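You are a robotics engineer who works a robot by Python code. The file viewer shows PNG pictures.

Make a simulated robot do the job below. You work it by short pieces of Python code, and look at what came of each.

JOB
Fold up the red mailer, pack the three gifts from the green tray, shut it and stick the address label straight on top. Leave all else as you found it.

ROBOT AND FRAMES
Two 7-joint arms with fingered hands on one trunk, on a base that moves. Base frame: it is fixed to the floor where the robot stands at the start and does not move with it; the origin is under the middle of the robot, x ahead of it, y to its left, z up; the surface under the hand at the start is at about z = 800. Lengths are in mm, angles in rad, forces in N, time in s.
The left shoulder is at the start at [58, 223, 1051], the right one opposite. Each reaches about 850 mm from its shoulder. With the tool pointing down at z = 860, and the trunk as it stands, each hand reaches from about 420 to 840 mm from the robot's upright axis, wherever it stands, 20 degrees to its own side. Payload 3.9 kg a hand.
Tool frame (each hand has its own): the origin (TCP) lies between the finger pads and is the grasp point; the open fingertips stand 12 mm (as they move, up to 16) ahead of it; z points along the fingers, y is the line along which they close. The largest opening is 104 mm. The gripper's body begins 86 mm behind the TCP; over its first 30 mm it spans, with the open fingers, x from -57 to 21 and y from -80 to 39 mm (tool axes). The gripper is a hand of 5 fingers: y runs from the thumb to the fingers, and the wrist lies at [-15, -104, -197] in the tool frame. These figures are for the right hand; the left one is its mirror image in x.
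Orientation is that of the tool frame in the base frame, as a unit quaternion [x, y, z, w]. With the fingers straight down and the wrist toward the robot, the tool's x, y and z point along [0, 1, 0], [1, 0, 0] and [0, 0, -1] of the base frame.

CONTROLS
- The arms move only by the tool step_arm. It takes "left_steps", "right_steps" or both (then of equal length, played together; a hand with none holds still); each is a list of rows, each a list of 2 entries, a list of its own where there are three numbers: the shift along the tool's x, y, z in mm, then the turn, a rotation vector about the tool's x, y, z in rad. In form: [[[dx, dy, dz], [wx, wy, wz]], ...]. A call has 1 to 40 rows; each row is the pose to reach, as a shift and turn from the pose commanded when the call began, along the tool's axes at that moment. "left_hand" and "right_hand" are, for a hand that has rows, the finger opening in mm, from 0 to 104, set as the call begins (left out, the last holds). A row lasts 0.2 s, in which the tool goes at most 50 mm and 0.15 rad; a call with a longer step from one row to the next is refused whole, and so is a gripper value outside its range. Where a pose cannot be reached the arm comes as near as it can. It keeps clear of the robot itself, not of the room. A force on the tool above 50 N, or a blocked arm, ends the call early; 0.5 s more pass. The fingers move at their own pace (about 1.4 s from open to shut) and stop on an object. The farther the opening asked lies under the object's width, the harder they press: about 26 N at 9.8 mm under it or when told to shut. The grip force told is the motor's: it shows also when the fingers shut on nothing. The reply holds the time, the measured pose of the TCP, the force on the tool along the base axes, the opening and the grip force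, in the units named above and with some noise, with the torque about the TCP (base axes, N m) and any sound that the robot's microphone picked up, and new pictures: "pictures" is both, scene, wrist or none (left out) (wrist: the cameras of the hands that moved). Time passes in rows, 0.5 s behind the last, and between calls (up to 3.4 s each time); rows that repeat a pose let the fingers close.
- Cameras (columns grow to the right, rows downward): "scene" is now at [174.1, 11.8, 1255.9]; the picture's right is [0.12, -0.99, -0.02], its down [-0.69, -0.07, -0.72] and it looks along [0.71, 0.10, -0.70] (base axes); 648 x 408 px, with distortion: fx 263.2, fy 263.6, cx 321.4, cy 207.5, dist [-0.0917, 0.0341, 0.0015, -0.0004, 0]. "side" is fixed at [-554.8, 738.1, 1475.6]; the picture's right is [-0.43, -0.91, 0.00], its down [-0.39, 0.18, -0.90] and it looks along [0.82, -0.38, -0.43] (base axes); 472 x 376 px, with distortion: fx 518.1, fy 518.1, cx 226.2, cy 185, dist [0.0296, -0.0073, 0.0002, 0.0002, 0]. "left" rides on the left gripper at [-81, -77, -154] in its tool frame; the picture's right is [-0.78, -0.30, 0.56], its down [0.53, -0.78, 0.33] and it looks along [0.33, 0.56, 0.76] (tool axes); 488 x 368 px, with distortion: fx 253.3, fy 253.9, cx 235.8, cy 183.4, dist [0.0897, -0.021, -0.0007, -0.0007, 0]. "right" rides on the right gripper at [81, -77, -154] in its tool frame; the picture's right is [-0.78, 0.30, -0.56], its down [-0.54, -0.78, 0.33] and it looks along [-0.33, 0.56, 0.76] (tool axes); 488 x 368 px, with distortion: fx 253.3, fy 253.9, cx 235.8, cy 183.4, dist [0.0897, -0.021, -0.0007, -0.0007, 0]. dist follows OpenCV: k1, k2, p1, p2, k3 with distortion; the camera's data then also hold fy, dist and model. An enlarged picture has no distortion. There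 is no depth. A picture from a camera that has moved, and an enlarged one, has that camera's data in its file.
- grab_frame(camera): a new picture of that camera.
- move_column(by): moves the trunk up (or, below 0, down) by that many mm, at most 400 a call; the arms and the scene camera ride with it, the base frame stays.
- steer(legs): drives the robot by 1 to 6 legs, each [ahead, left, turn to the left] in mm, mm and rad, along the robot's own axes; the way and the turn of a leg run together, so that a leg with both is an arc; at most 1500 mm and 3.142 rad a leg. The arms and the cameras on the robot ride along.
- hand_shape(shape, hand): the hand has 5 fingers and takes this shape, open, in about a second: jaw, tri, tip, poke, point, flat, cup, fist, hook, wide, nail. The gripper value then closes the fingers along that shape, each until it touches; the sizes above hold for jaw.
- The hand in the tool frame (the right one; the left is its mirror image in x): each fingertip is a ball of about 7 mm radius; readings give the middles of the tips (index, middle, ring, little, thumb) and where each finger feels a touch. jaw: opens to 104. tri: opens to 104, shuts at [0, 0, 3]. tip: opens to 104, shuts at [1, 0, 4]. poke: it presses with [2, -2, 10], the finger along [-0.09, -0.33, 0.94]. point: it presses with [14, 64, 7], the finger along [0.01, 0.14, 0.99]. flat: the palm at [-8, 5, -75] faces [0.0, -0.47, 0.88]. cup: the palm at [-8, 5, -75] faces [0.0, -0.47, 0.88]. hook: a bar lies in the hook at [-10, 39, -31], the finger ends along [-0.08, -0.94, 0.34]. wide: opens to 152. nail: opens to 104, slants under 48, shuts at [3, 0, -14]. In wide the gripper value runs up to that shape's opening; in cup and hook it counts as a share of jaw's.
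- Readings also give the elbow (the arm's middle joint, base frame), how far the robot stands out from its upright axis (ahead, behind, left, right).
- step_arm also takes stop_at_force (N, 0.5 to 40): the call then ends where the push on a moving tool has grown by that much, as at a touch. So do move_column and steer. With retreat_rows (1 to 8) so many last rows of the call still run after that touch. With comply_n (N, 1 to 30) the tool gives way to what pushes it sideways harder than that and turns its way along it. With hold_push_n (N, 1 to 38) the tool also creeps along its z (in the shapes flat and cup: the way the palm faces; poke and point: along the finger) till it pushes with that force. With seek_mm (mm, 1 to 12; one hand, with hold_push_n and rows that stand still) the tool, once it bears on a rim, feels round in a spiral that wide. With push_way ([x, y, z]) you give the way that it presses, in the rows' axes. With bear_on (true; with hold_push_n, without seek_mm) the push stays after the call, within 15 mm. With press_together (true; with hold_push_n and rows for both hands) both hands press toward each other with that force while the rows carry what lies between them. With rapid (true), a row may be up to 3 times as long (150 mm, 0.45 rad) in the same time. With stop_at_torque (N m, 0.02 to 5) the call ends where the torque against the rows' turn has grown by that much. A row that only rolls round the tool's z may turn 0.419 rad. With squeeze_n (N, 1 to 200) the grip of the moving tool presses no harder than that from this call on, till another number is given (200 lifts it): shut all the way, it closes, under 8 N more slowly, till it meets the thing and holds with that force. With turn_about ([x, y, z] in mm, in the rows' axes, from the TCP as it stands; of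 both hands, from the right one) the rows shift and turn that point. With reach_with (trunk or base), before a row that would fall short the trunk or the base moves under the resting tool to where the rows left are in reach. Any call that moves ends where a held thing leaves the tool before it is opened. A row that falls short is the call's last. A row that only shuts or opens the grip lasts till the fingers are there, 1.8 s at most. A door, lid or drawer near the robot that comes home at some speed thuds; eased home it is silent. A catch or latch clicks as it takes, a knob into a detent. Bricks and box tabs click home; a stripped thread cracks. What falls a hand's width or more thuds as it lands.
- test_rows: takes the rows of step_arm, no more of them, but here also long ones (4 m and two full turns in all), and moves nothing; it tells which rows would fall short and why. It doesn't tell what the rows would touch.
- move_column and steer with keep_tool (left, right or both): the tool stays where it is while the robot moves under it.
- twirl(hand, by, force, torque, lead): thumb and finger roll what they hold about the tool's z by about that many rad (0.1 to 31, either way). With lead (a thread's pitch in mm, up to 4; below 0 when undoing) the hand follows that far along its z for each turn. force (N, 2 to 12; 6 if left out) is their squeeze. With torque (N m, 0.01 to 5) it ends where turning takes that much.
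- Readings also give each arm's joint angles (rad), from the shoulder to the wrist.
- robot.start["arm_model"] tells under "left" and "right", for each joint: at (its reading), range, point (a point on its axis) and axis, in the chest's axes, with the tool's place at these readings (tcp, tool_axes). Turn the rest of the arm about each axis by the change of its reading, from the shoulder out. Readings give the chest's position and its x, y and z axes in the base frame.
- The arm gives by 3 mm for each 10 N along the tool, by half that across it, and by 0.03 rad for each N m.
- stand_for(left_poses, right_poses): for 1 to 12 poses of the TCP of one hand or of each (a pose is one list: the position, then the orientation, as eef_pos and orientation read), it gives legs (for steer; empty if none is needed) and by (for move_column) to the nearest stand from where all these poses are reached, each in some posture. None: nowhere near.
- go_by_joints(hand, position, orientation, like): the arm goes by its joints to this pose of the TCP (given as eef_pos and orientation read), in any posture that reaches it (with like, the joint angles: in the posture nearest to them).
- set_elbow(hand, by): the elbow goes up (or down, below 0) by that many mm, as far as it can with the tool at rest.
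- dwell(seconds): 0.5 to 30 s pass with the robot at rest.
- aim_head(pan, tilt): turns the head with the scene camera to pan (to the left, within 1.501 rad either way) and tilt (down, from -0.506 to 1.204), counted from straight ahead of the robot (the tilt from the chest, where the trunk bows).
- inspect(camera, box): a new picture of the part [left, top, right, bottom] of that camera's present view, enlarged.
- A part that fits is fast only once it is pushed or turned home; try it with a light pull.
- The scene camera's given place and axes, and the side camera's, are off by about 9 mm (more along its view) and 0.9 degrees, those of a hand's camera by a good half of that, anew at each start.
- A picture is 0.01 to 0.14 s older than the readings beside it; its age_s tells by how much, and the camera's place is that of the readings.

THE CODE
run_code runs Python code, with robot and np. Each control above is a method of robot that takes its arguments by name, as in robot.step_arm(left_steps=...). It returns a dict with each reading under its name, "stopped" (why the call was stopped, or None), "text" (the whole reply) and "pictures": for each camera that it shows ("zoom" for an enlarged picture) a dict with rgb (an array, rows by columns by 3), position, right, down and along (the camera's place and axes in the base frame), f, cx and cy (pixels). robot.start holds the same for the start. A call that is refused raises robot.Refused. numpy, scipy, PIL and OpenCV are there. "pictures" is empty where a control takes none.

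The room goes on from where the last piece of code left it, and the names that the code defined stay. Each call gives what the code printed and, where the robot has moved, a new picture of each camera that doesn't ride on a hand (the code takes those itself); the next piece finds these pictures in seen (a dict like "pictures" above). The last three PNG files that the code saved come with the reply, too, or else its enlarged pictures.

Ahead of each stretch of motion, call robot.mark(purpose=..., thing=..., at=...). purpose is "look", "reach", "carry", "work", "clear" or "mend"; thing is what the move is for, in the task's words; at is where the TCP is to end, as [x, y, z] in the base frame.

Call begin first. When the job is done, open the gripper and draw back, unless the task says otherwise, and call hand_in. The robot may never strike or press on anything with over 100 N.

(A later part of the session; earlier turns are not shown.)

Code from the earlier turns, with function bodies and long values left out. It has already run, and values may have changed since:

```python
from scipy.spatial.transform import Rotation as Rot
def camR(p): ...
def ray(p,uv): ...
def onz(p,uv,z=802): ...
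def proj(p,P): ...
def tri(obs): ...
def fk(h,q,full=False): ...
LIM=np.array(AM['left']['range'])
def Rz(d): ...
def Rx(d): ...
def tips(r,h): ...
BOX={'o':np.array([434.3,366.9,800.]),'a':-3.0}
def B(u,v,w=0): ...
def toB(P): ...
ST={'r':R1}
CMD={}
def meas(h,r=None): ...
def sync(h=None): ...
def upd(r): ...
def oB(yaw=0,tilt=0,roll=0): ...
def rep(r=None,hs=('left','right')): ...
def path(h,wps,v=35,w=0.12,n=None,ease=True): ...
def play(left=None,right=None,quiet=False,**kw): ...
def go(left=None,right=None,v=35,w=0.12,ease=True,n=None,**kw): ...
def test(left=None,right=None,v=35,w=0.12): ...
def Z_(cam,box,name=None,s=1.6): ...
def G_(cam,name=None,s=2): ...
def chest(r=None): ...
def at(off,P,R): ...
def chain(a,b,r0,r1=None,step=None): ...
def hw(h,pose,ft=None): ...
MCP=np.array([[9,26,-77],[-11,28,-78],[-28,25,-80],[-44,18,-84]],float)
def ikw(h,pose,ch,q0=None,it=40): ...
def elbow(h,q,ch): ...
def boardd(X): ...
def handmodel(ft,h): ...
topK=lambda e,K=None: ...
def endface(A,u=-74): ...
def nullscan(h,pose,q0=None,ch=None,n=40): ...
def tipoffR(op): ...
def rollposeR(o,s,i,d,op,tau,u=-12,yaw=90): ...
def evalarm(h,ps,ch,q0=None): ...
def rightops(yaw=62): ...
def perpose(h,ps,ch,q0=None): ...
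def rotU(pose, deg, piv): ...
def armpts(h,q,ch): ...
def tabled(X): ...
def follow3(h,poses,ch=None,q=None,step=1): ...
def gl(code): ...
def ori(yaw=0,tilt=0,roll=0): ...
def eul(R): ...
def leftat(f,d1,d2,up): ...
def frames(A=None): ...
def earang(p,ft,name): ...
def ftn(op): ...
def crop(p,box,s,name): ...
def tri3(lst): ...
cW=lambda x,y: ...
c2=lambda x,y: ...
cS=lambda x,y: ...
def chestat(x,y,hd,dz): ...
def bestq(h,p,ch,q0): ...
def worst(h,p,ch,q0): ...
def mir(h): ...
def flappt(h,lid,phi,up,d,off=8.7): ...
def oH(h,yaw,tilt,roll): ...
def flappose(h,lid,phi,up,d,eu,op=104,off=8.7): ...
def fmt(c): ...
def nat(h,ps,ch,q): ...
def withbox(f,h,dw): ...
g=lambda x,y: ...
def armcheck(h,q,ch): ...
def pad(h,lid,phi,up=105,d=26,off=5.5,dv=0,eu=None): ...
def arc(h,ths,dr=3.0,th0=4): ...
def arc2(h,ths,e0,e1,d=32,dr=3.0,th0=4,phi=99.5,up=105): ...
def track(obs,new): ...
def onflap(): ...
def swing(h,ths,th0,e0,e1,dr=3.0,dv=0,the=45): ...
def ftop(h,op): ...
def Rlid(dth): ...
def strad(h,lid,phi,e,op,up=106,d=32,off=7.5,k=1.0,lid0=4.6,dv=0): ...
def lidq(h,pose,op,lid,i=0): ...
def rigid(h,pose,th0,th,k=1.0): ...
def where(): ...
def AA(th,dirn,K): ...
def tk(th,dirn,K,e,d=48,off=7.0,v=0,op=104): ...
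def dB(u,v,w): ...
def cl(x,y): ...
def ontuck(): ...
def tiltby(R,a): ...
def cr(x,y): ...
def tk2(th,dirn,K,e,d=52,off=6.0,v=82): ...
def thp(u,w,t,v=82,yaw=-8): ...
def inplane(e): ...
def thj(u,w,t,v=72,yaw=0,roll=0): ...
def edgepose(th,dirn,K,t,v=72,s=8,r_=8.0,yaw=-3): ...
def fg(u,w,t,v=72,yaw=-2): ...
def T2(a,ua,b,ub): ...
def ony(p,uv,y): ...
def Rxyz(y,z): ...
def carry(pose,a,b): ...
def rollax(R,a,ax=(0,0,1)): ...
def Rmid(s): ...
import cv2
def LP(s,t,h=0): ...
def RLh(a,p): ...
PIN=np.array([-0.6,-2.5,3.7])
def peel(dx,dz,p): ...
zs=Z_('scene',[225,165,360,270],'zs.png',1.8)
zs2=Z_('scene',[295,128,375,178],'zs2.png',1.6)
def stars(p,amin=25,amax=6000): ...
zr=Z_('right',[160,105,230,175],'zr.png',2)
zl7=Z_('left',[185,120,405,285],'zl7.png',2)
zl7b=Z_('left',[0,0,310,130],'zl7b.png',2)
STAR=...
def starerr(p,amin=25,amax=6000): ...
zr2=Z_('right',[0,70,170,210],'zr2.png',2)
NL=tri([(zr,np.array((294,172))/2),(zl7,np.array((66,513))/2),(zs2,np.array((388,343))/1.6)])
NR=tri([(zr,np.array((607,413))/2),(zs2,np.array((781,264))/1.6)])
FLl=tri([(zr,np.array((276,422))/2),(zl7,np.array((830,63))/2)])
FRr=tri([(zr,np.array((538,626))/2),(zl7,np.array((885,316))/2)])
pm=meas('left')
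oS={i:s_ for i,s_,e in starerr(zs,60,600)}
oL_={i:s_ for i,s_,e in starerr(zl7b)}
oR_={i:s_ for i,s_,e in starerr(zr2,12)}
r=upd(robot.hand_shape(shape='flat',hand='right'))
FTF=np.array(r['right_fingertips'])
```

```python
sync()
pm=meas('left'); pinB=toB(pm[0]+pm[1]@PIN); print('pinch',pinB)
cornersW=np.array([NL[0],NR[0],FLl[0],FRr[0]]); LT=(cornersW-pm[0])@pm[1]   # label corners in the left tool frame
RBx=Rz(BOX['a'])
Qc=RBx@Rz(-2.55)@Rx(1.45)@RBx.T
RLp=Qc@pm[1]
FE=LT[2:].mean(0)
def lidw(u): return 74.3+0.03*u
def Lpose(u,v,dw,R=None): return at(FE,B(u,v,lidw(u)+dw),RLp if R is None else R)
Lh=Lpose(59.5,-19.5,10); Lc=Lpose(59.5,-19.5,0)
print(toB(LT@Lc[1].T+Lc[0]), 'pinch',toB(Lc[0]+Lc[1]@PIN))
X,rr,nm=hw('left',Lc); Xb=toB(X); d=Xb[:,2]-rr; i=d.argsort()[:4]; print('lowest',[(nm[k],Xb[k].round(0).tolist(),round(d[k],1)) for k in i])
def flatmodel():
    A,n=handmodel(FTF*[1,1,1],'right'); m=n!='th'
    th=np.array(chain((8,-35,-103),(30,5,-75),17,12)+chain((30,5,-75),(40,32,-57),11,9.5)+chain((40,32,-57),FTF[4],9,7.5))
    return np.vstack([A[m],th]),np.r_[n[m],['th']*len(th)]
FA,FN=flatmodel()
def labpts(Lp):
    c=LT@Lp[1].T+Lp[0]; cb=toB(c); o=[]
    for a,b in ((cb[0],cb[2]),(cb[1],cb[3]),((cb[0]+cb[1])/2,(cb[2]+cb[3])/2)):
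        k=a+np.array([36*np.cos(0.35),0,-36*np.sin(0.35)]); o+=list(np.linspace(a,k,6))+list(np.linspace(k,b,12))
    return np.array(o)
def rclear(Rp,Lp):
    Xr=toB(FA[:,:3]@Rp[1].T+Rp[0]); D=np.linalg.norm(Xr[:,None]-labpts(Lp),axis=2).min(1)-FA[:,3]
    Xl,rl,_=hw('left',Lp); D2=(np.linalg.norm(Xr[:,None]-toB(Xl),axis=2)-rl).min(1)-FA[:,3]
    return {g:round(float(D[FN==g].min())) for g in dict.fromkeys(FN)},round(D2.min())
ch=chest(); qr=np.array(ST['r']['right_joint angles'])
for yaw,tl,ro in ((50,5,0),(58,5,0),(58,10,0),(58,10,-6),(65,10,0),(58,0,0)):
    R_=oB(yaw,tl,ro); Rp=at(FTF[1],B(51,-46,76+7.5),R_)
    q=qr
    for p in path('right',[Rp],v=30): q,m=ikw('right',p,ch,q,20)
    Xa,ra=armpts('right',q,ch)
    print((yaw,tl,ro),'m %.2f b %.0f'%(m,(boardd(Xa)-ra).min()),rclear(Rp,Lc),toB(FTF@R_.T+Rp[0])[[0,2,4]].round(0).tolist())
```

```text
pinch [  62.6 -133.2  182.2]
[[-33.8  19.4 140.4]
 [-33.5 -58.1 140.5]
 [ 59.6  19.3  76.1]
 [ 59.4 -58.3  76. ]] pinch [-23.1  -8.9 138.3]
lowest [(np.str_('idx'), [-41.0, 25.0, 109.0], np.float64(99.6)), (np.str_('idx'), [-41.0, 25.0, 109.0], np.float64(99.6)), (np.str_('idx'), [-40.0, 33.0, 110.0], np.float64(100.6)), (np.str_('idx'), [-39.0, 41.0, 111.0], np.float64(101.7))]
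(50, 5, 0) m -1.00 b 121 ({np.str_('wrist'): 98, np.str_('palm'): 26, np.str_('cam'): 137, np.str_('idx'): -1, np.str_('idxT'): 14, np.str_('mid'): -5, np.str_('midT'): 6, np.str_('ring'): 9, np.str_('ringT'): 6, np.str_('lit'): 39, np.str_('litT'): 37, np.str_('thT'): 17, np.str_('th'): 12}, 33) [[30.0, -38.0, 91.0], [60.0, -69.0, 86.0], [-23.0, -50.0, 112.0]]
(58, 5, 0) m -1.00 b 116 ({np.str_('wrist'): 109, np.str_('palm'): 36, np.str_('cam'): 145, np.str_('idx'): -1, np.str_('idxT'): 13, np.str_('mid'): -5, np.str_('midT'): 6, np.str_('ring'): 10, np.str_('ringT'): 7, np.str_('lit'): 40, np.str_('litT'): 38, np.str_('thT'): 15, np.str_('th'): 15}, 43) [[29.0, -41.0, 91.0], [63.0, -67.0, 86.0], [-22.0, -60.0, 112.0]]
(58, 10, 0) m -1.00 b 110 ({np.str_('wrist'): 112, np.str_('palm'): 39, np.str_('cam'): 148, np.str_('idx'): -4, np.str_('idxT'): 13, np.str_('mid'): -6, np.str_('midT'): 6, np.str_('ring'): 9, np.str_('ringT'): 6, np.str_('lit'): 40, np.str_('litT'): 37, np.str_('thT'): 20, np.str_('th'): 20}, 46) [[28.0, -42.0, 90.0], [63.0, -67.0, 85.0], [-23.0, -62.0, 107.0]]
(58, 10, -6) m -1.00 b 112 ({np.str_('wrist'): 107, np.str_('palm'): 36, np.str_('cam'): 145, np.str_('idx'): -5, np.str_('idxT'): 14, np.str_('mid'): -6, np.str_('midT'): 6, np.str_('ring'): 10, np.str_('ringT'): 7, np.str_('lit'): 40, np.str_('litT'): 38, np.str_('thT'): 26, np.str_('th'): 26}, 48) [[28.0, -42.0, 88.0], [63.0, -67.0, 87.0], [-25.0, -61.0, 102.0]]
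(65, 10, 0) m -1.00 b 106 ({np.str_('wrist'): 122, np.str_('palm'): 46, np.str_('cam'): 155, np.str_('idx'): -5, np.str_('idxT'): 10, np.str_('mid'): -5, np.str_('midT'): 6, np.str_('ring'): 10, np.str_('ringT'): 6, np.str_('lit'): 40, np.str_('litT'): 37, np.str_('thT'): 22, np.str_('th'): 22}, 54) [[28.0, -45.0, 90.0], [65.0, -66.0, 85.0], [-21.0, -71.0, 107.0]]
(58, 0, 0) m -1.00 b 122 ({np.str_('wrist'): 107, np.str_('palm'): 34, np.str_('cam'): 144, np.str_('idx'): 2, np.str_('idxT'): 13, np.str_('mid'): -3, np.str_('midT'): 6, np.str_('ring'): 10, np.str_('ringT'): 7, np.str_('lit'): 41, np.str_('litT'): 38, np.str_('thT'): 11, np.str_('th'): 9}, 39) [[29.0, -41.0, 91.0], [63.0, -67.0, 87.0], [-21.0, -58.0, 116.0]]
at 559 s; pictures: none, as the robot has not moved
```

```python
print(MCP); print(toB((np.array(MCP)*[-1,1,1])@Lc[1].T+Lc[0]))
k,e=tri([(zs2,np.array((178,560))/1.6),(zr2,np.array((790,186))/2)]); print('knuckle',(k-pm[0])@pm[1],e, toB(Lc[1]@((k-pm[0])@pm[1])+Lc[0]))
for yaw,tl,ro in ((50,8,0),(58,8,0)):
    R_=oB(yaw,tl,ro); Rp=at(FTF[1],B(51,-46,76+7.5),R_); Rr=(Rp[0]+dB(-10,-35,35),R_)
    _=test(right=[Rr,Rp],v=30)
    q,m=ikw('right',Rp,ch,np.array([1.0,1.2,-1.2,1.2,0.5,0.2,0.3]),80); print(np.round(q,2),m,elbow('right',q,ch))
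print(LIM)
```

```text
[[  9.  26. -77.]
 [-11.  28. -78.]
 [-28.  25. -80.]
 [-44.  18. -84.]]
[[-35.8  72.9 115.2]
 [-53.4  72.5 125. ]
 [-65.7  73.3 137.3]
 [-75.   75.9 152.3]]
knuckle [ 31.3  31.3 -77. ] [1.2111549762767684, 1.2111549762766627] [-71.9  70.2 133.7]
right hand would fall short: row 12, 13, 14, 15 (row 12: joint 1, 2 at its end (1 is at the shoulder); short by 13.0 mm and 0.035 rad; another posture of the arm reaches the last pose; with reach_with the robot looks for a place from which the rows are in reach)
right fingertips at the last pose, as now bent (base frame): [[609.0, 399.0, 890.0], [631.0, 401.0, 884.0], [650.0, 385.0, 885.0], [665.0, 360.0, 897.0], [565.0, 367.0, 909.0]]
[ 1.8  0.4 -2.2  1.4 -0.7  0.4  2.4] 0.38279304534455116 [ 413.   -36.5 1173.1]
every row is in reach
right fingertips at the last pose, as now bent (base frame): [[610.0, 396.0, 890.0], [632.0, 401.0, 884.0], [652.0, 388.0, 885.0], [670.0, 365.0, 897.0], [570.0, 358.0, 909.0]]
[ 1.8  0.4 -2.2  1.2 -0.4  0.6  2. ] 0.38455951645870945 [ 416.1  -23.6 1164.7]
[[-1.2  3. ]
 [-0.4  2.6]
 [-2.6  2.6]
 [ 0.   2.5]
 [-2.9  2.9]
 [-2.   2. ]
 [-3.   3. ]]
at 559 s; pictures: scene, side
```

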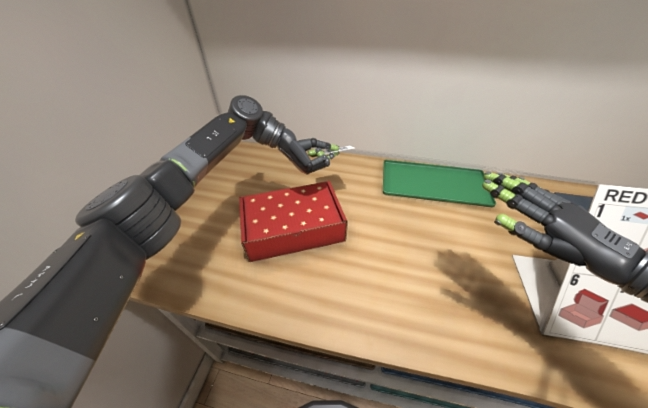

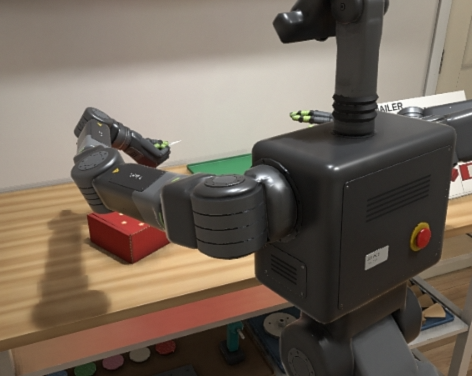

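```python
np.set_printoptions(precision=2,suppress=True)
print(qr, ST['r']['right_elbow'], ch[0])
R_=oB(54,8,0); Rp=at(FTF[1],B(51,-46,76+7.5),R_)
rng=np.random.default_rng(0); sols=[]
for t in range(40):
    q0=np.array([rng.uniform(0,2.2),rng.uniform(0,1.5),rng.uniform(-2,0),1.3,rng.uniform(-1,1),rng.uniform(-.5,.5),rng.uniform(-1,2)])
    q,m=ikw('right',Rp,ch,q0,25)
    if m>0.2:
        Xa,ra=armpts('right',q,ch); sols.append((elbow('right',q,ch)[2],m,(boardd(Xa)-ra).min(),q,elbow('right',q,ch)))
for s_ in sorted(sols,key=lambda x:x[0])[::3]: print('m %.2f b %.0f'%(s_[1],s_[2]),s_[3],s_[4].round())
np.set_printoptions(precision=1,suppress=True)
```

```text
[ 1.14  1.98 -1.4   2.44  0.8   0.18  0.64] [57.5, -293.5, 1190.4] [  14.7  238.  1136.5]
m 0.69 b 77 [ 0.98  0.28 -0.66  1.29  1.18 -1.27 -0.64] [364.  -5. 951.]
m 0.77 b 61 [ 1.06  0.37 -0.85  1.29  1.32 -1.15 -0.59] [375. -27. 975.]
m 0.87 b 52 [ 1.26  0.47 -1.22  1.29  1.58 -0.93 -0.56] [ 393.  -53. 1027.]
m 0.90 b 55 [ 1.35  0.5  -1.39  1.29  1.71 -0.84 -0.57] [ 400.  -58. 1052.]
m 0.91 b 60 [ 1.42  0.5  -1.51  1.29  1.8  -0.77 -0.59] [ 404.  -59. 1070.]
m 0.89 b 69 [ 1.52  0.5  -1.68  1.29  1.95 -0.68 -0.63] [ 408.  -58. 1095.]
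m 0.53 b 76 [ 1.58  0.49 -1.78  1.29 -1.09  0.63  2.47] [ 410.  -55. 1111.]
m 0.51 b 99 [ 1.73  0.44 -2.06  1.29 -0.74  0.51  2.3 ] [ 414.  -41. 1151.]
m 0.35 b 119 [ 1.81  0.4  -2.21  1.29 -0.47  0.45  2.13] [ 414.  -28. 1174.]
m 0.33 b 122 [ 1.82  0.39 -2.24  1.29 -0.43  0.45  2.1 ] [ 414.  -26. 1177.]
m 0.22 b 137 [ 1.87  0.35 -2.34  1.29 -0.21  0.43  1.95] [ 414.  -14. 1192.]
at 559 s; pictures: none, as the robot has not moved
```

```python
np.set_printoptions(precision=2,suppress=True)
Rr=(Rp[0]+dB(-12,-55,48),oB(52,10,0))
qt,m=ikw('right',Rr,ch,np.array([1.42,0.6,-1.51,1.4,1.8,-0.77,-0.59]),40); print(qt,m)
for s in np.linspace(0,1,11):
    q=qr+(qt-qr)*s; P,Rt=fk('right',q); P=ch[1]@P+ch[0]; Rt=ch[1]@Rt
    Xa,ra=armpts('right',q,ch); Xh=FA[:,:3]@Rt.T+P
    Xl,rl,_=hw('left',meas('left')); 
    print('%.1f'%s,toB(P).round(),'tipB',toB(Rt@FTF[1]+P).round(),'board %.0f %.0f'%((boardd(Xa)-ra).min(),(boardd(Xh)-FA[:,3]).min()),'low %.0f'%(Xh[:,2]-FA[:,3]).min(),'label',round(np.linalg.norm(Xh[:,None]-cornersW,axis=2).min()))
np.set_printoptions(precision=1,suppress=True)
```

```text
[ 1.47  0.66 -1.46  1.37  1.87 -0.83 -0.62] 0.9925364945627242
0.0 [-291. -303.  211.] tipB [-226. -289.  289.] board 163 124 low 1028 label 317
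0.1 [-254. -329.  194.] tipB [-187. -315.  270.] board 126 89 low 1018 label 287
0.2 [-219. -347.  175.] tipB [-148. -332.  248.] board 90 63 low 1009 label 259
0.3 [-184. -355.  157.] tipB [-109. -338.  225.] board 57 49 low 1002 label 229
0.4 [-151. -354.  139.] tipB [ -73. -333.  202.] board 32 24 low 991 label 196
0.5 [-120. -343.  123.] tipB [ -39. -318.  180.] board 25 17 low 973 label 162
0.6 [ -93. -323.  110.] tipB [ -10. -292.  161.] board 33 33 low 954 label 126
0.7 [ -69. -296.  101.] tipB [  14. -255.  146.] board 37 65 low 939 label 91
0.8 [ -50. -261.   97.] tipB [  31. -211.  136.] board 46 105 low 929 label 62
0.9 [ -36. -220.   98.] tipB [  40. -160.  132.] board 58 150 low 925 label 38
1.0 [ -27. -175.  104.] tipB [  41. -104.  135.] board 61 197 low 928 label 22
at 559 s; pictures: none, as the robot has not moved
```

```python
np.set_printoptions(precision=2,suppress=True)
def jpath(qt):
    o=[]
    for s in np.linspace(0,1,15):
        q=qr+(qt-qr)*s; P,Rt=fk('right',q); P=ch[1]@P+ch[0]; Rt=ch[1]@Rt
        Xa,ra=armpts('right',q,ch); Xh=FA[:,:3]@Rt.T+P
        Xl,rl,_=hw('left',Lh); lp=np.array([B(*x) for x in labpts(Lh)])
        o.append(((boardd(Xa)-ra).min(),(boardd(Xh)-FA[:,3]).min(),(Xh[:,2]-FA[:,3]).min(),(np.linalg.norm(Xh[:,None]-lp,axis=2).min(1)-FA[:,3]).min()))
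    return np.array(o).min(0)
for off in ((-12,-55,48),(-30,-50,70),(-50,-60,90),(-70,-70,110)):
  for q0 in ([1.42,0.6,-1.51,1.4,1.8,-0.77,-0.59],[1.6,0.6,-1.8,1.4,2.05,-0.65,-0.7]):
    for yaw in (52,):
        Rr=(Rp[0]+dB(*off),oB(yaw,14,0)); qt,m=ikw('right',Rr,ch,np.array(q0),40); print(off,qt,'%.2f'%m,jpath(qt).round())
np.set_printoptions(precision=1,suppress=True)
```

```text
(-12, -55, 48) [ 1.42  0.68 -1.42  1.39  1.91 -0.78 -0.67] 0.96 [ 24.  16. 932.  38.]
(-12, -55, 48) [ 1.59  0.69 -1.7   1.39  2.14 -0.65 -0.77] 0.72 [ 21.  13. 927.  38.]
(-30, -50, 70) [ 1.46  0.74 -1.43  1.5   1.88 -0.78 -0.58] 0.98 [ 36.  28. 954.  40.]
(-30, -50, 70) [ 1.66  0.73 -1.73  1.5   2.11 -0.64 -0.68] 0.75 [ 33.  25. 950.  40.]
(-50, -60, 90) [ 1.5   0.81 -1.43  1.58  1.88 -0.8  -0.54] 0.93 [ 44.  36. 971.  55.]
(-50, -60, 90) [ 1.71  0.81 -1.74  1.58  2.1  -0.66 -0.64] 0.76 [ 41.  33. 968.  55.]
(-70, -70, 110) [ 1.53  0.88 -1.42  1.66  1.9  -0.83 -0.52] 0.85 [ 52.  44. 989.  75.]
(-70, -70, 110) [ 1.76  0.87 -1.74  1.66  2.1  -0.68 -0.61] 0.76 [ 49.  41. 985.  75.]
at 559 s; pictures: none, as the robot has not moved
```

```python
robot.mark(purpose='carry',thing='address label',at=Lc[0].tolist())
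r=go(left=[Lpose(75,-45,28),Lh],v=22)
Rr=(Rp[0]+dB(-50,-60,90),oB(52,14,0)); qt,m=ikw('right',Rr,ch,np.array([1.5,0.81,-1.43,1.58,1.88,-0.8,-0.54]),40)
robot.mark(purpose='reach',thing='address label',at=Rp[0].tolist())
r=upd(robot.go_by_joints(hand='right',position=Rr[0].tolist(),orientation=Rot.from_matrix(Rr[1]).as_quat().tolist(),like=qt.tolist())); rep(r); CMD['right']=Rr
print(np.round(r['right_joint angles'],2).tolist(), meas('right')[0]-Rr[0], meas('left')[0]-Lh[0])
l8=G_('left','l8.png',2); r8=G_('right','r8.png',2)
```

```text
left tcpB [-25.4  -4.6 146.6] F [ 0.7  0.6 -0.1] w 0.1 g 15.5 elbB [-199.3  400.5  241.5] marg 0.78
  > left_touch: [[-1.6, -2.1, 3.3], -, -, -, [-1.2, -2.0, 3.0]]
  > left joints allow a turn about the tool's z of: [4.712, -6.283]
left tcpB [-24.6  -4.4 145.3] F [1.  0.1 0.6] w 0.1 g 14.6 elbB [-202.9  402.7  242.2] marg 0.78
right tcpB [ -64.3 -178.5  145.9] F [-0.5  0.3  0.4] w 0.0 g 0.0 elbB [-415.8 -440.9  291.8] marg 0.91
  > left_touch: [[-1.0, -2.5, 3.1], -, -, -, [-1.6, -2.7, 2.6]]
[1.44, 0.81, -1.34, 1.6, 1.83, -0.84, -0.51] [-0.1  1.6 -0.1] [ 0.1  1.  -1.5]
at 564 s; pictures: scene, side, l8.png, r8.png
```

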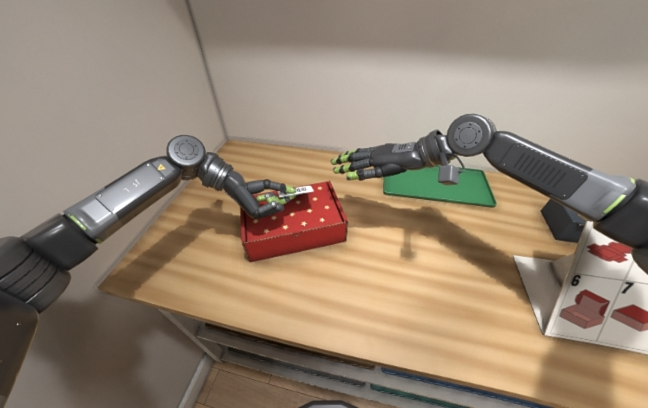

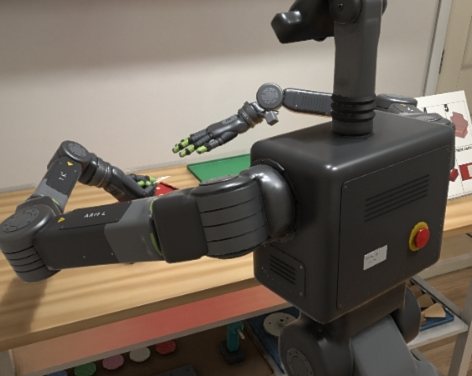

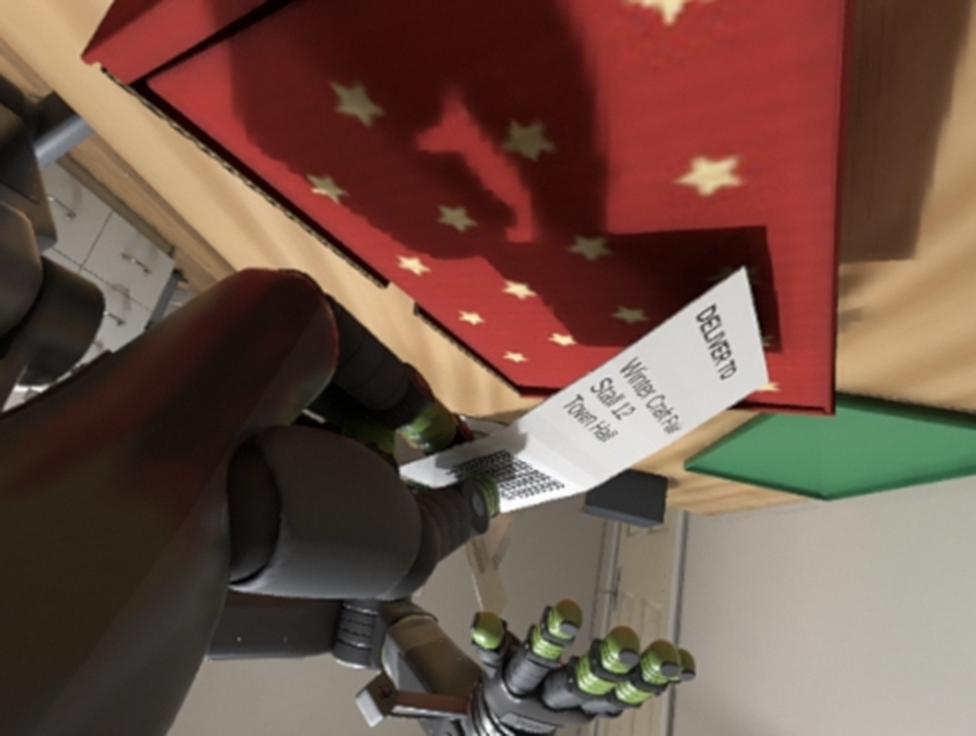

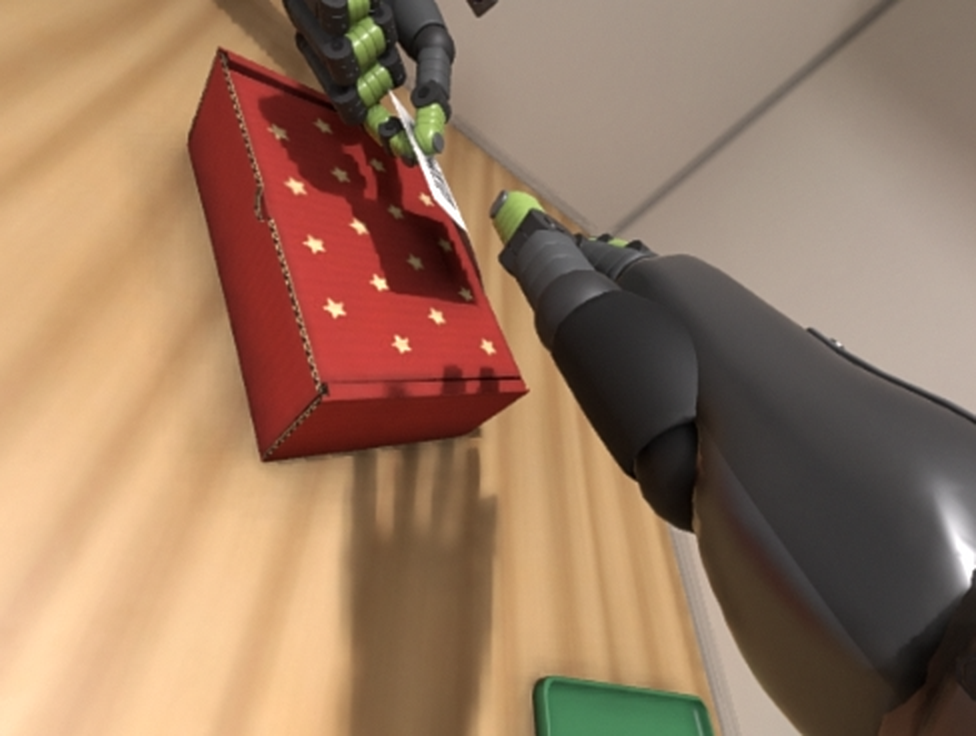

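```python
zl8=Z_('left',[150,30,440,250],'zl8.png',2.4)
zr8=Z_('right',[120,35,290,195],'zr8.png',2.4)
zs8=Z_('scene',[235,170,355,255],'zs8.png',1.8)
```

```text
at 564 s; pictures: zl8.png, zr8.png, zs8.png
```

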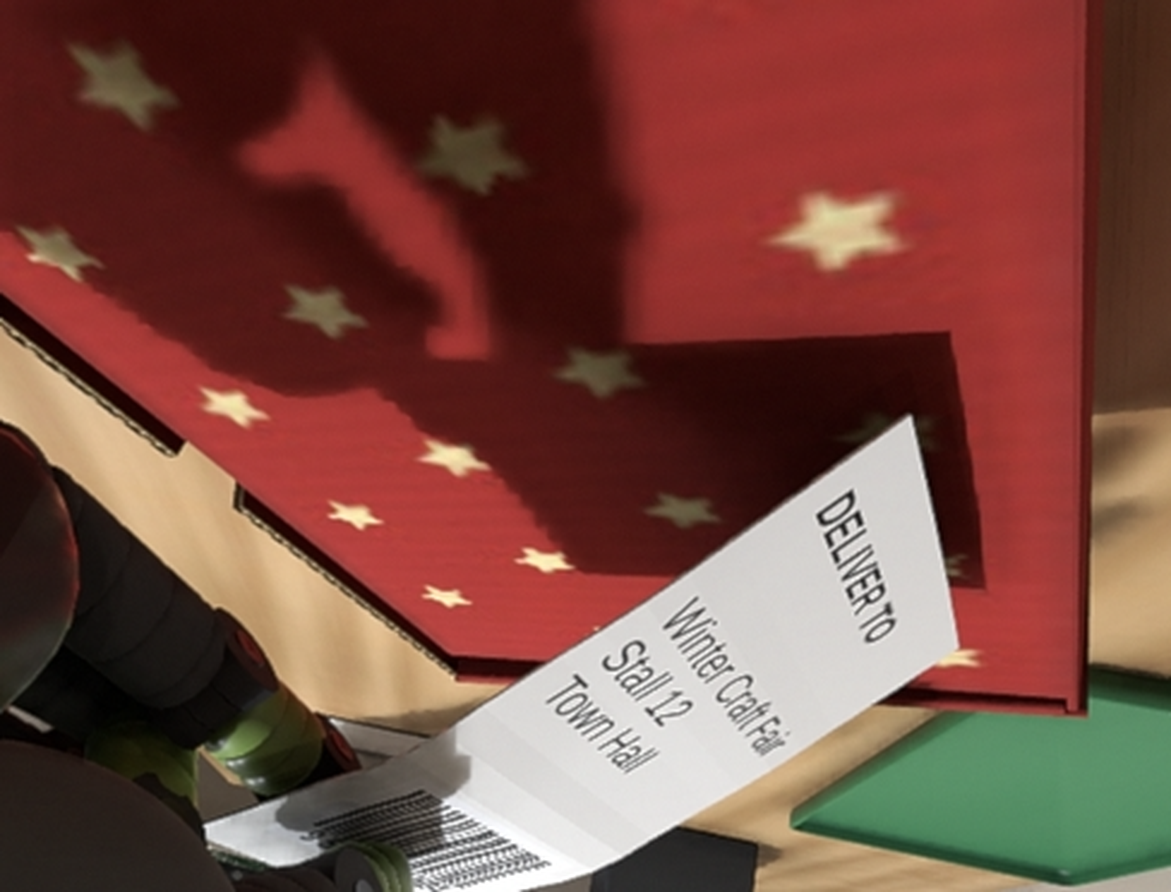

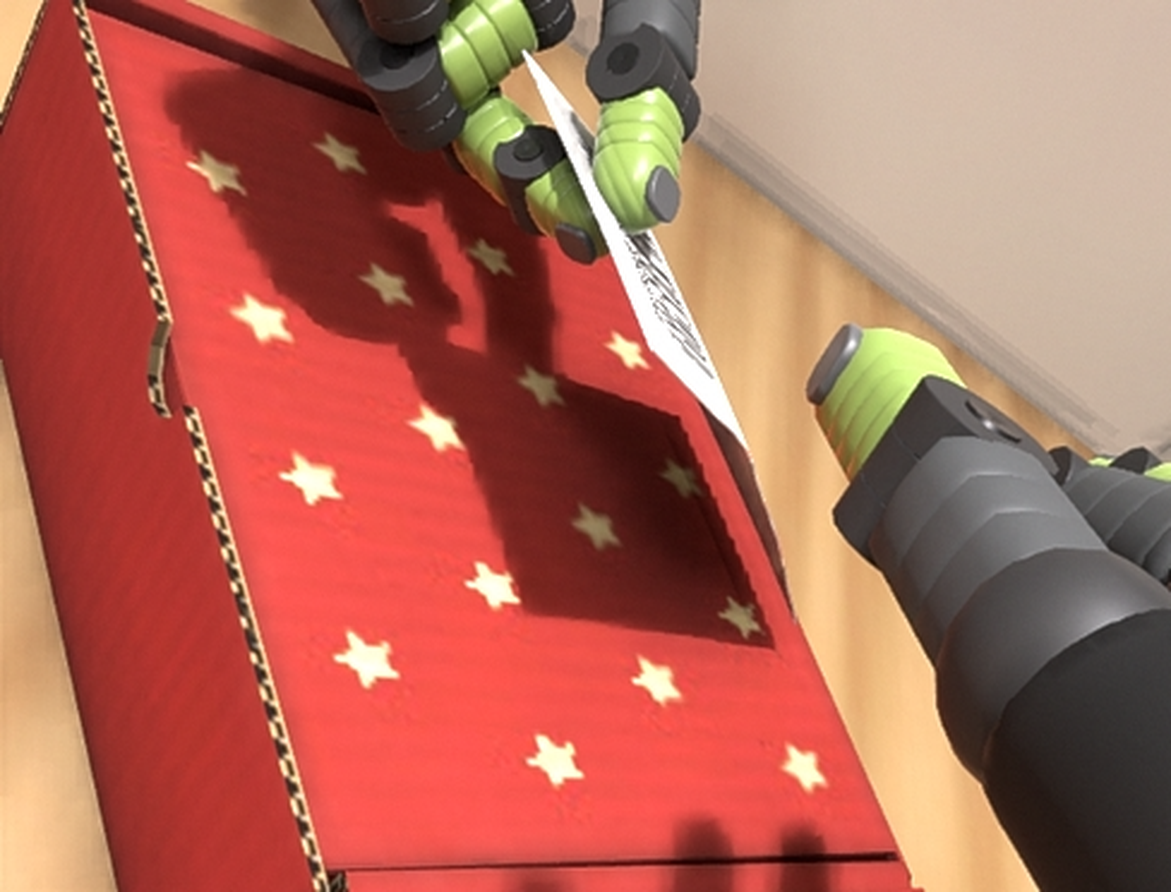

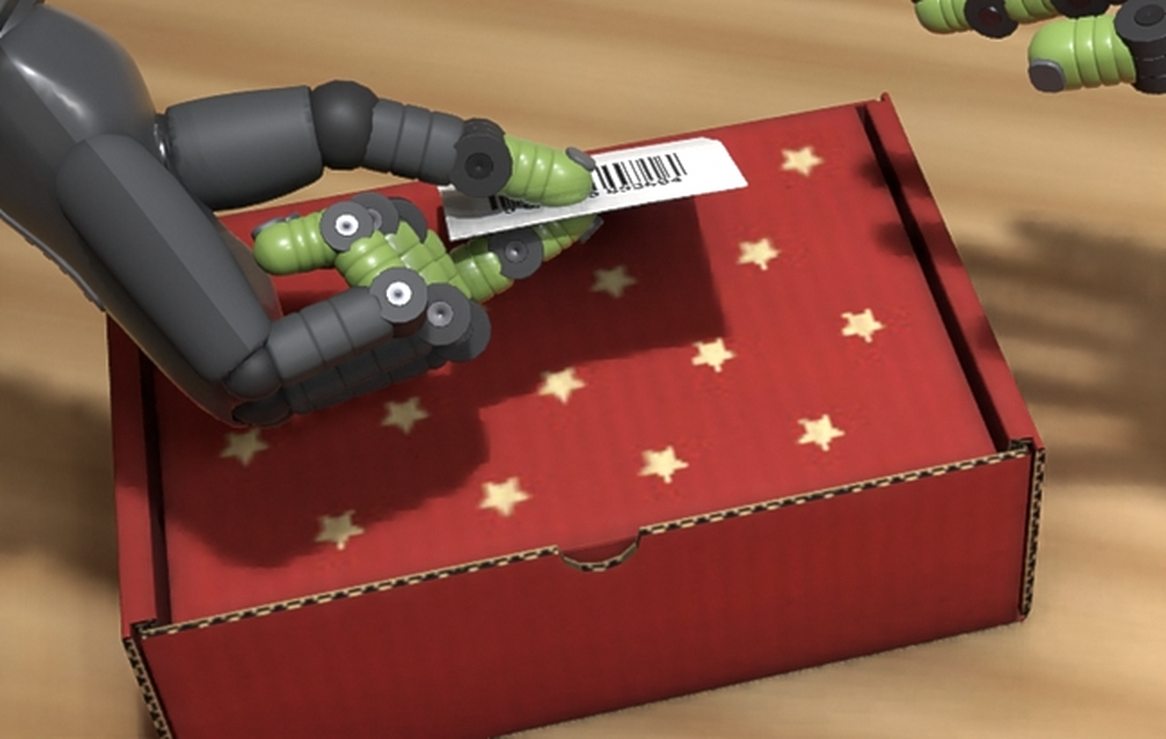

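```python
from scipy.optimize import least_squares
STAR=np.array([(u,v+0.4,lidw(u)) for u,vs in ((56,(-87.8,-43.9,0,43.9,87.8)),(20,(-65.85,-21.95,21.95,65.85)),(-16,(-87.8,-43.9,0,43.9,87.8)),(-52,(-65.85,-21.95,21.95,65.85))) for v in vs])
def stars2(p,amin=25,amax=6000):
    im=p['rgb'].astype(float); m=(im[...,1]>0.62*im[...,0])&(im[...,1]>30)
    n,lb,stt,ce=cv2.connectedComponentsWithStats(m.astype(np.uint8),connectivity=8); out=[]
    for i in range(1,n):
        x,y,w,h,a=stt[i]
        if amin<a<amax and x>0 and y>0 and x+w<im.shape[1] and y+h<im.shape[0] and max(w,h)<4*min(w,h): out.append(ce[i])
    return np.array(out)
def onlid(p,uv,dw=0):
    o=toB(p['position']); d=ray(p,np.array(uv,float))@Rz(BOX['a']); t=(74.3+dw+0.03*o[0]-o[2])/(d[2]-0.03*d[0]); return o+t*d
def reg(p,amin=25,amax=6000,tol=13,quiet=False):
    sp=stars2(p,amin,amax); pr=[]
    for s_ in sp:
        X=onlid(p,s_); d=np.linalg.norm(STAR-X,axis=1)
        if d.min()<tol: pr.append((B(*STAR[d.argmin()]),s_))
    W=np.array([a for a,_ in pr]); U=np.array([b for _,b in pr])
    def mk(c):
        q=dict(p); Rm=camR(p).T@Rot.from_rotvec(c[3:]).as_matrix(); q['position']=np.array(p['position'])+c[:3]; q['right'],q['down'],q['along']=Rm.T; return q
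    s=least_squares(lambda c:np.r_[(proj(mk(c),W)-U).ravel()/0.6,c[:3]/4,c[3:]/0.015],np.zeros(6),loss='soft_l1')
    q=mk(s.x)
    if not quiet: print(len(W),'stars; shift',s.x[:3]@Rz(BOX['a']),'rot',np.degrees(s.x[3:]),'res',np.linalg.norm(proj(q,W)-U,axis=1).round(1))
    return q
ql,qr_,qs=reg(zl8),reg(zr8),reg(zs8)
for n_,ob in (('NL',[(ql,(205,824),2.4),(qr_,(523,50),2.4),(qs,(450,239),1.8)]),('NR',[(qr_,(650,349),2.4),(qs,(747,185),1.8)]),('FR',[(ql,(960,648),2.4),(qr_,(795,617),2.4)])):
    X,e=tri([(p,np.array(uv)/s) for p,uv,s in ob]); print(n_,toB(X),np.round(e,1))
for dw in (7,9,11,13): 
    a,b=onlid(ql,np.array((910,414))/2.4,dw),onlid(ql,np.array((960,648))/2.4,dw); print(dw,a,b,'w %.1f yaw %.2f'%(np.linalg.norm(a-b),np.degrees(np.arctan2(b[0]-a[0],a[1]-b[1]))))
print('shadow',onlid(ql,np.array((950,332))/2.4),onlid(ql,np.array((986,588))/2.4),onlid(qr_,np.array((683,416))/2.4),onlid(qr_,np.array((775,648))/2.4),onlid(qr_,np.array((525,612))/2.4))
print('box front',[onlid(qs,np.array(c)/1.8,3) for c in ((150,630),(1020,452))],'back',onlid(ql,np.array((1088,200))/2.4),onlid(ql,np.array((1078,690))/2.4))
```

```text
12 stars; shift [-1.  -5.3 -0.4] rot [ 0.1 -0.2 -0.1] res [0.2 0.2 0.2 0.4 0.3 0.5 0.3 0.3 0.3 0.2 0.1 0.2]
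17 stars; shift [-1.7  1.5 -2.4] rot [-0.1  0.2  0.1] res [0.  0.2 0.1 0.  0.3 0.1 0.3 0.2 0.2 0.2 0.3 0.2 0.4 0.2 0.2 0.1 0.2]
12 stars; shift [-0.5 -0.3 -1.5] rot [ 0.1 -0.   0.1] res [0.3 0.2 0.2 0.3 0.1 0.3 0.1 0.2 0.1 0.2 0.3 0.3]
NL [-31.2  23.4 149.2] [1.6 1.5 0.4]
NR [-33.5 -52.7 150.6] [0. 0.]
FR [ 61.3 -51.5  87.9] [0.1 0.1]
7 [60.5 16.7 83.1] [ 60.3 -64.2  83.1] w 80.9 yaw -0.14
9 [60.9 19.9 85.1] [ 60.7 -59.   85.1] w 78.9 yaw -0.14
11 [61.4 23.1 87.1] [ 61.2 -53.8  87.1] w 76.9 yaw -0.14
13 [61.8 26.2 89.2] [ 61.7 -48.6  89.1] w 74.9 yaw -0.14
shadow [65.1 23.4 76.3] [ 64.8 -52.4  76.2] [67.3 24.1 76.3] [ 64.2 -52.2  76.2] [ -9.9 -49.6  74. ]
box front [array([-74.7, 116. ,  75.1]), array([ -75.6, -115.7,   75. ])] back [78.6 43.  76.7] [  78.3 -102.5   76.6]
at 564 s; pictures: none, as the robot has not moved
```

```python
La=(Lh[0]+dB(-2.4,-5.4,-7.5),Lh[1]); Lb=(Lh[0]+dB(-2.6,-5.4,-12),Lh[1]); Lc2=(Lh[0]+dB(-5.5,-5.4,-20),Lh[1])
R_=oB(54,8,0); Rp=at(FTF[1],B(51,-42,76+7.5),R_); Rn=(Rp[0]+dB(-2,-22,30),R_)
print(rclear(Rn,Lc2),rclear(Rp,Lc2))
robot.mark(purpose='carry',thing='address label',at=Lc2[0].tolist())
n=12
pl=path('left',[La,Lb,Lc2],n=n); pr=path('right',[Rn],n=n)
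r=play(left=pl,right=pr)
print(np.round(r['right_joint angles'],2).tolist(), toB(tips(r,'right')))
zl9=Z_('left',[150,30,440,250],'zl9.png',2.4)
zr9=G_('right','zr9.png',2.4)
zs9=Z_('scene',[235,160,365,255],'zs9.png',1.8)
```

```text
({np.str_('wrist'): 132, np.str_('palm'): 60, np.str_('cam'): 169, np.str_('idx'): 19, np.str_('idxT'): 16, np.str_('mid'): 26, np.str_('midT'): 25, np.str_('ring'): 43, np.str_('ringT'): 39, np.str_('lit'): 70, np.str_('litT'): 67, np.str_('thT'): 9, np.str_('th'): 9}, 47) ({np.str_('wrist'): 99, np.str_('palm'): 27, np.str_('cam'): 137, np.str_('idx'): 7, np.str_('idxT'): 4, np.str_('mid'): 5, np.str_('midT'): 13, np.str_('ring'): 15, np.str_('ringT'): 12, np.str_('lit'): 39, np.str_('litT'): 36, np.str_('thT'): 11, np.str_('th'): 4}, 28)
left tcpB [-31.   -9.3 126. ] F [-0.9 -0.3 -0.4] w 0.1 g 15.0 elbB [-206.4  399.2  234.9] marg 0.82
right tcpB [ -15.4 -137.5   86.3] F [-1.  -0.9 -0.3] w 0.0 g 0.0 elbB [-356.9 -388.1  273.9] marg 0.96
  > left_touch: [[-0.6, -2.0, 2.7], -, -, -, [-1.1, -2.2, 3.2]]
  > left joints allow a turn about the tool's z of: [4.538, -6.283]
  > right joints allow a turn about the tool's z of: [3.316, -1.047]
[1.43, 0.56, -1.42, 1.34, 1.77, -0.85, -0.56] [[  29.6  -57.9  123.1]
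 [  53.4  -62.3  120.7]
 [  65.8  -83.1  124.6]
 [  68.  -114.6  129.5]
 [ -17.9  -74.4  141. ]]
at 568 s; pictures: scene, side, zl9.png, zr9.png, zs9.png
```

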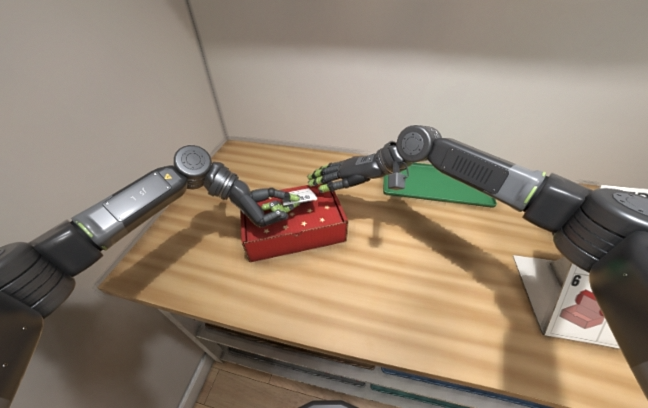

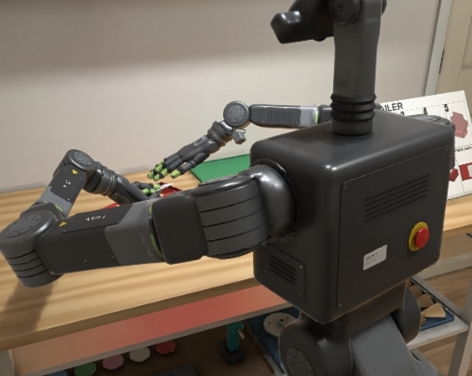

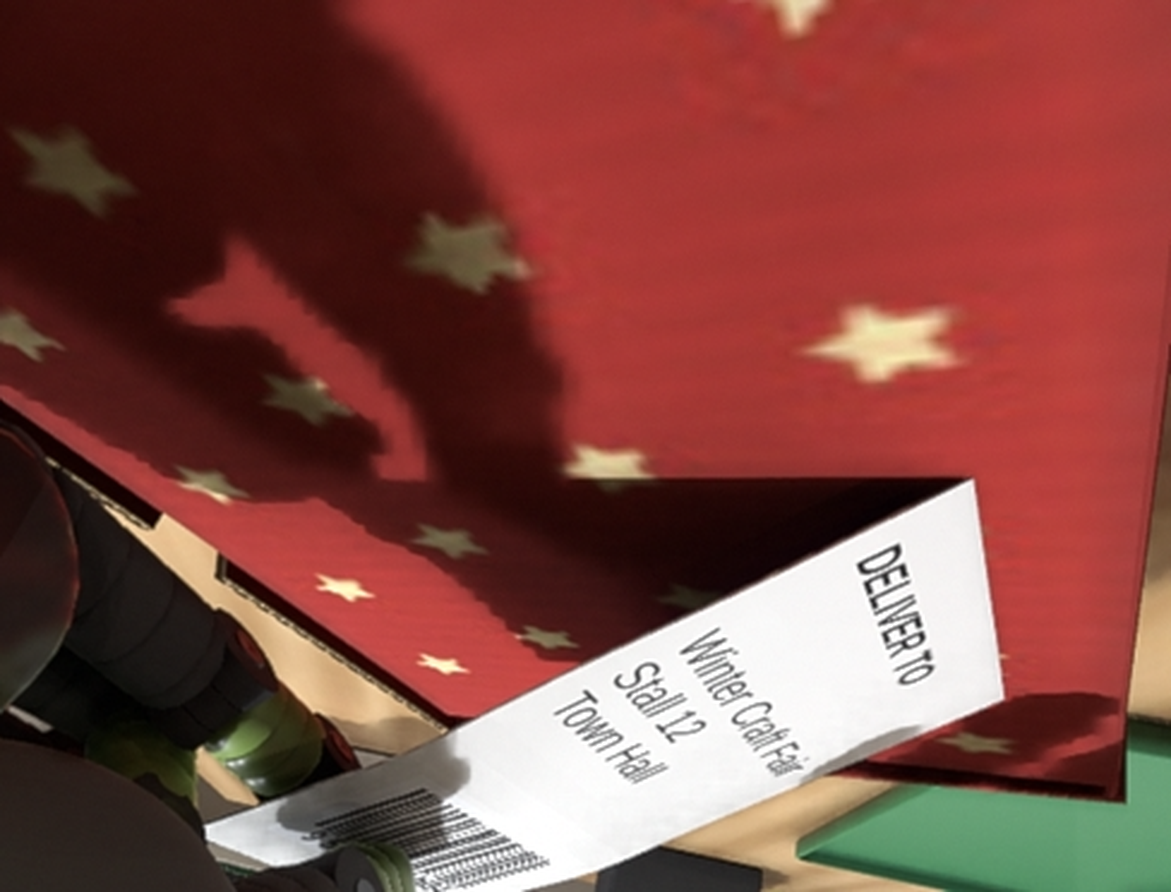

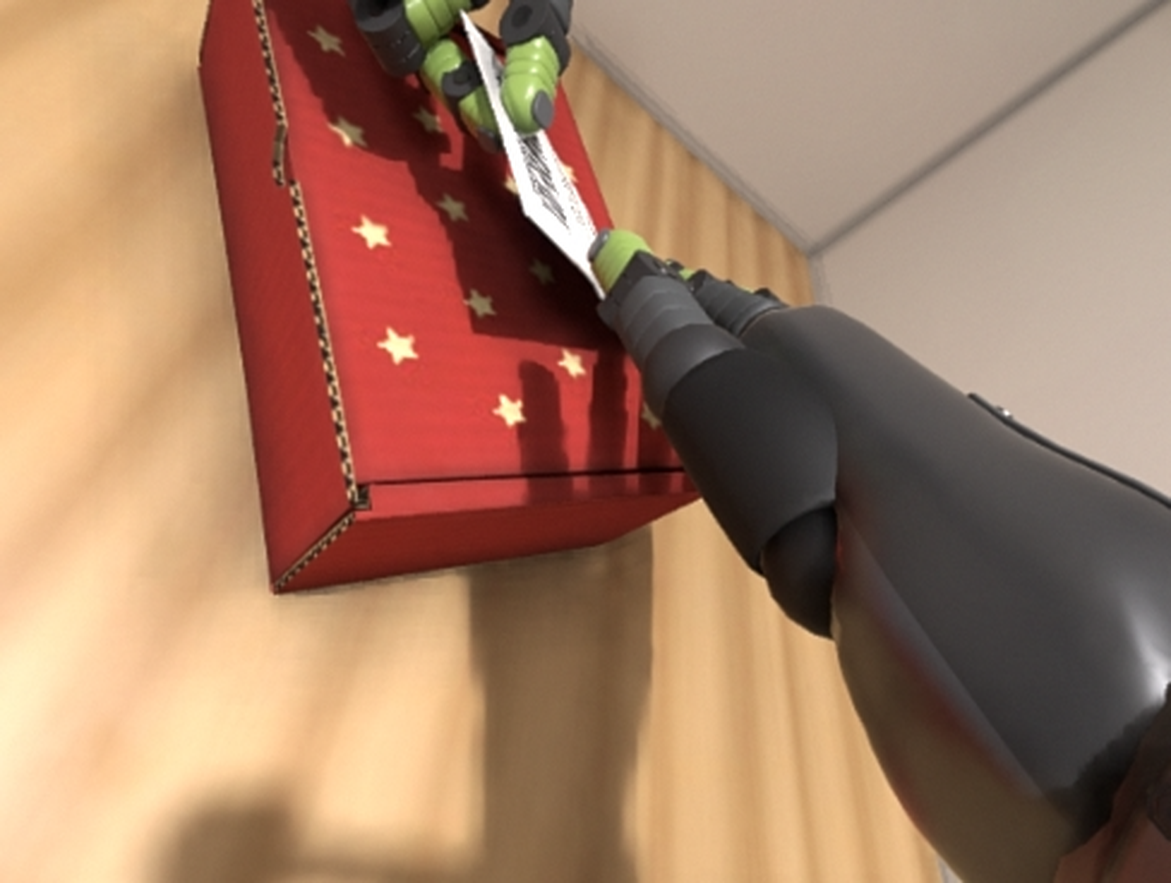

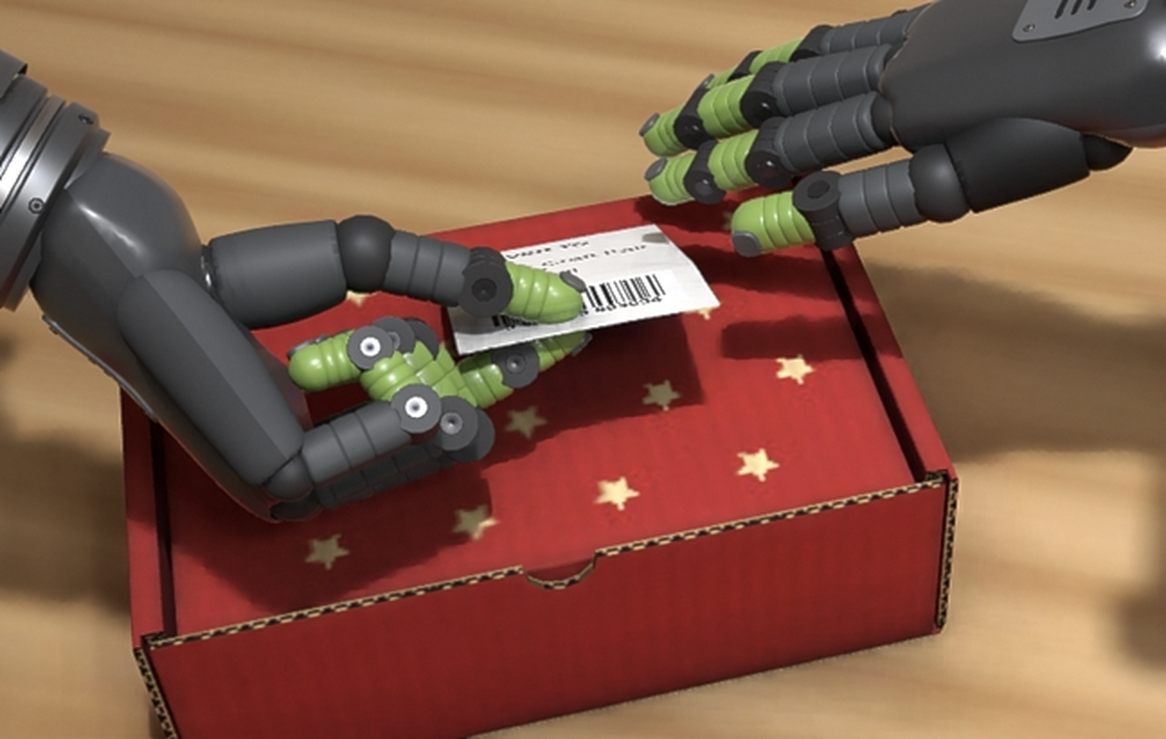

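```python
ql=reg(zl9,tol=16); qs=reg(zs9)
a,b=onlid(ql,np.array((973,479))/2.4,0.5),onlid(ql,np.array((1004,698))/2.4,0.5); print(a,b,'w %.1f yaw %.2f'%(np.linalg.norm(a-b),np.degrees(np.arctan2(b[0]-a[0],a[1]-b[1]))))
print(onlid(qs,np.array((655,225))/1.8,0.5))
print(toB(meas('right')[0]),toB(Rn[0]), np.array(ST['r']['right_fingertips']))
print('shadow left edge',onlid(ql,np.array((570,478))/2.4),onlid(ql,np.array((800,478))/2.4))
```

```text
11 stars; shift [ 0.  -5.3 -0.2] rot [ 0.2 -0.1 -0.2] res [0.4 0.3 0.  0.4 0.9 0.3 0.  0.  0.1 0.1 0.1]
7 stars; shift [ 0.3  0.3 -0.9] rot [0.  0.  0.1] res [0.2 0.1 0.2 0.2 0.1 0.2 0.3]
[61.7 17.4 76.6] [ 61.6 -58.2  76.6] w 75.6 yaw -0.06
[ 60.6 -58.9  76.6]
[ -15.4 -137.5   86.3] [ -16.8 -138.    86. ] [[ 10.7  95.2 -23.3]
 [-11.1 105.3 -19.4]
 [-33.4  96.4 -24.7]
 [-53.8  73.3 -33. ]
 [ 39.3  56.9 -46.9]]
shadow left edge [13.6 19.9 74.7] [43.2 18.  75.6]
at 568 s; pictures: none, as the robot has not moved
```

```python
FTF=np.array(ST['r']['right_fingertips']); FA,FN=flatmodel()
ch=chest(); qr=np.array(ST['r']['right_joint angles'])
lp=np.array([(u,v,w) for v in np.linspace(-58.2,17.4,12) for u,w in list(zip(np.linspace(-38,-4,8),np.linspace(131,118.5,8)))+list(zip(np.linspace(-4,61.6,14),np.linspace(118.5,76.6,14)))])
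def lc(Rp):
    Xr=toB(FA[:,:3]@Rp[1].T+Rp[0]); D=np.linalg.norm(Xr[:,None]-lp,axis=2).min(1)-FA[:,3]
    return round(D[(FN=='th')|(FN=='thT')].min()),round(D[FN=='palm'].min())
for yaw,tl,ro in ((62,6,-14),(66,6,-14),(70,6,-14),(66,2,-14),(66,10,-14)):
    R_=oB(yaw,tl,ro); Rp=at(FTF[0],B(54,-46,76+7.5),R_); Rm_=(Rp[0]+dB(1,-3,18),R_); ps=path('right',[Rm_,Rp],v=6); q=qr
    for p in ps: q,m=ikw('right',p,ch,q,20)
    Xa,ra=armpts('right',q,ch)
    print((yaw,tl,ro),'m %.2f b %.0f'%(m,(boardd(Xa)-ra).min()),np.round(q,2).tolist(),np.min([lc(p) for p in ps],0),toB(FTF@R_.T+Rp[0])[[1,2,4]].round(0).tolist())
```

```text
(62, 6, -14) m 0.84 b 67 [1.39, 0.44, -1.44, 1.18, 1.7, -0.79, -0.85] [ 3 40] [[78.0, -47.0, 86.0], [92.0, -65.0, 96.0], [6.0, -67.0, 95.0]]
(66, 6, -14) m 0.81 b 73 [1.38, 0.41, -1.39, 1.09, 1.77, -0.85, -1.01] [ 6 44] [[78.0, -45.0, 86.0], [93.0, -62.0, 96.0], [8.0, -70.0, 95.0]]
(70, 6, -14) m 0.76 b 82 [1.38, 0.36, -1.36, 0.98, 1.83, -0.92, -1.16] [ 9 47] [[78.0, -44.0, 86.0], [94.0, -60.0, 96.0], [10.0, -73.0, 95.0]]
(66, 2, -14) m 0.80 b 78 [1.43, 0.4, -1.44, 1.1, 1.72, -0.88, -0.92] [ 4 42] [[78.0, -46.0, 85.0], [93.0, -62.0, 96.0], [8.0, -68.0, 98.0]]
(66, 10, -14) m 0.81 b 68 [1.33, 0.41, -1.34, 1.06, 1.83, -0.83, -1.11] [ 8 46] [[78.0, -45.0, 87.0], [93.0, -62.0, 96.0], [8.0, -71.0, 93.0]]
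at 568 s; pictures: none, as the robot has not moved
```

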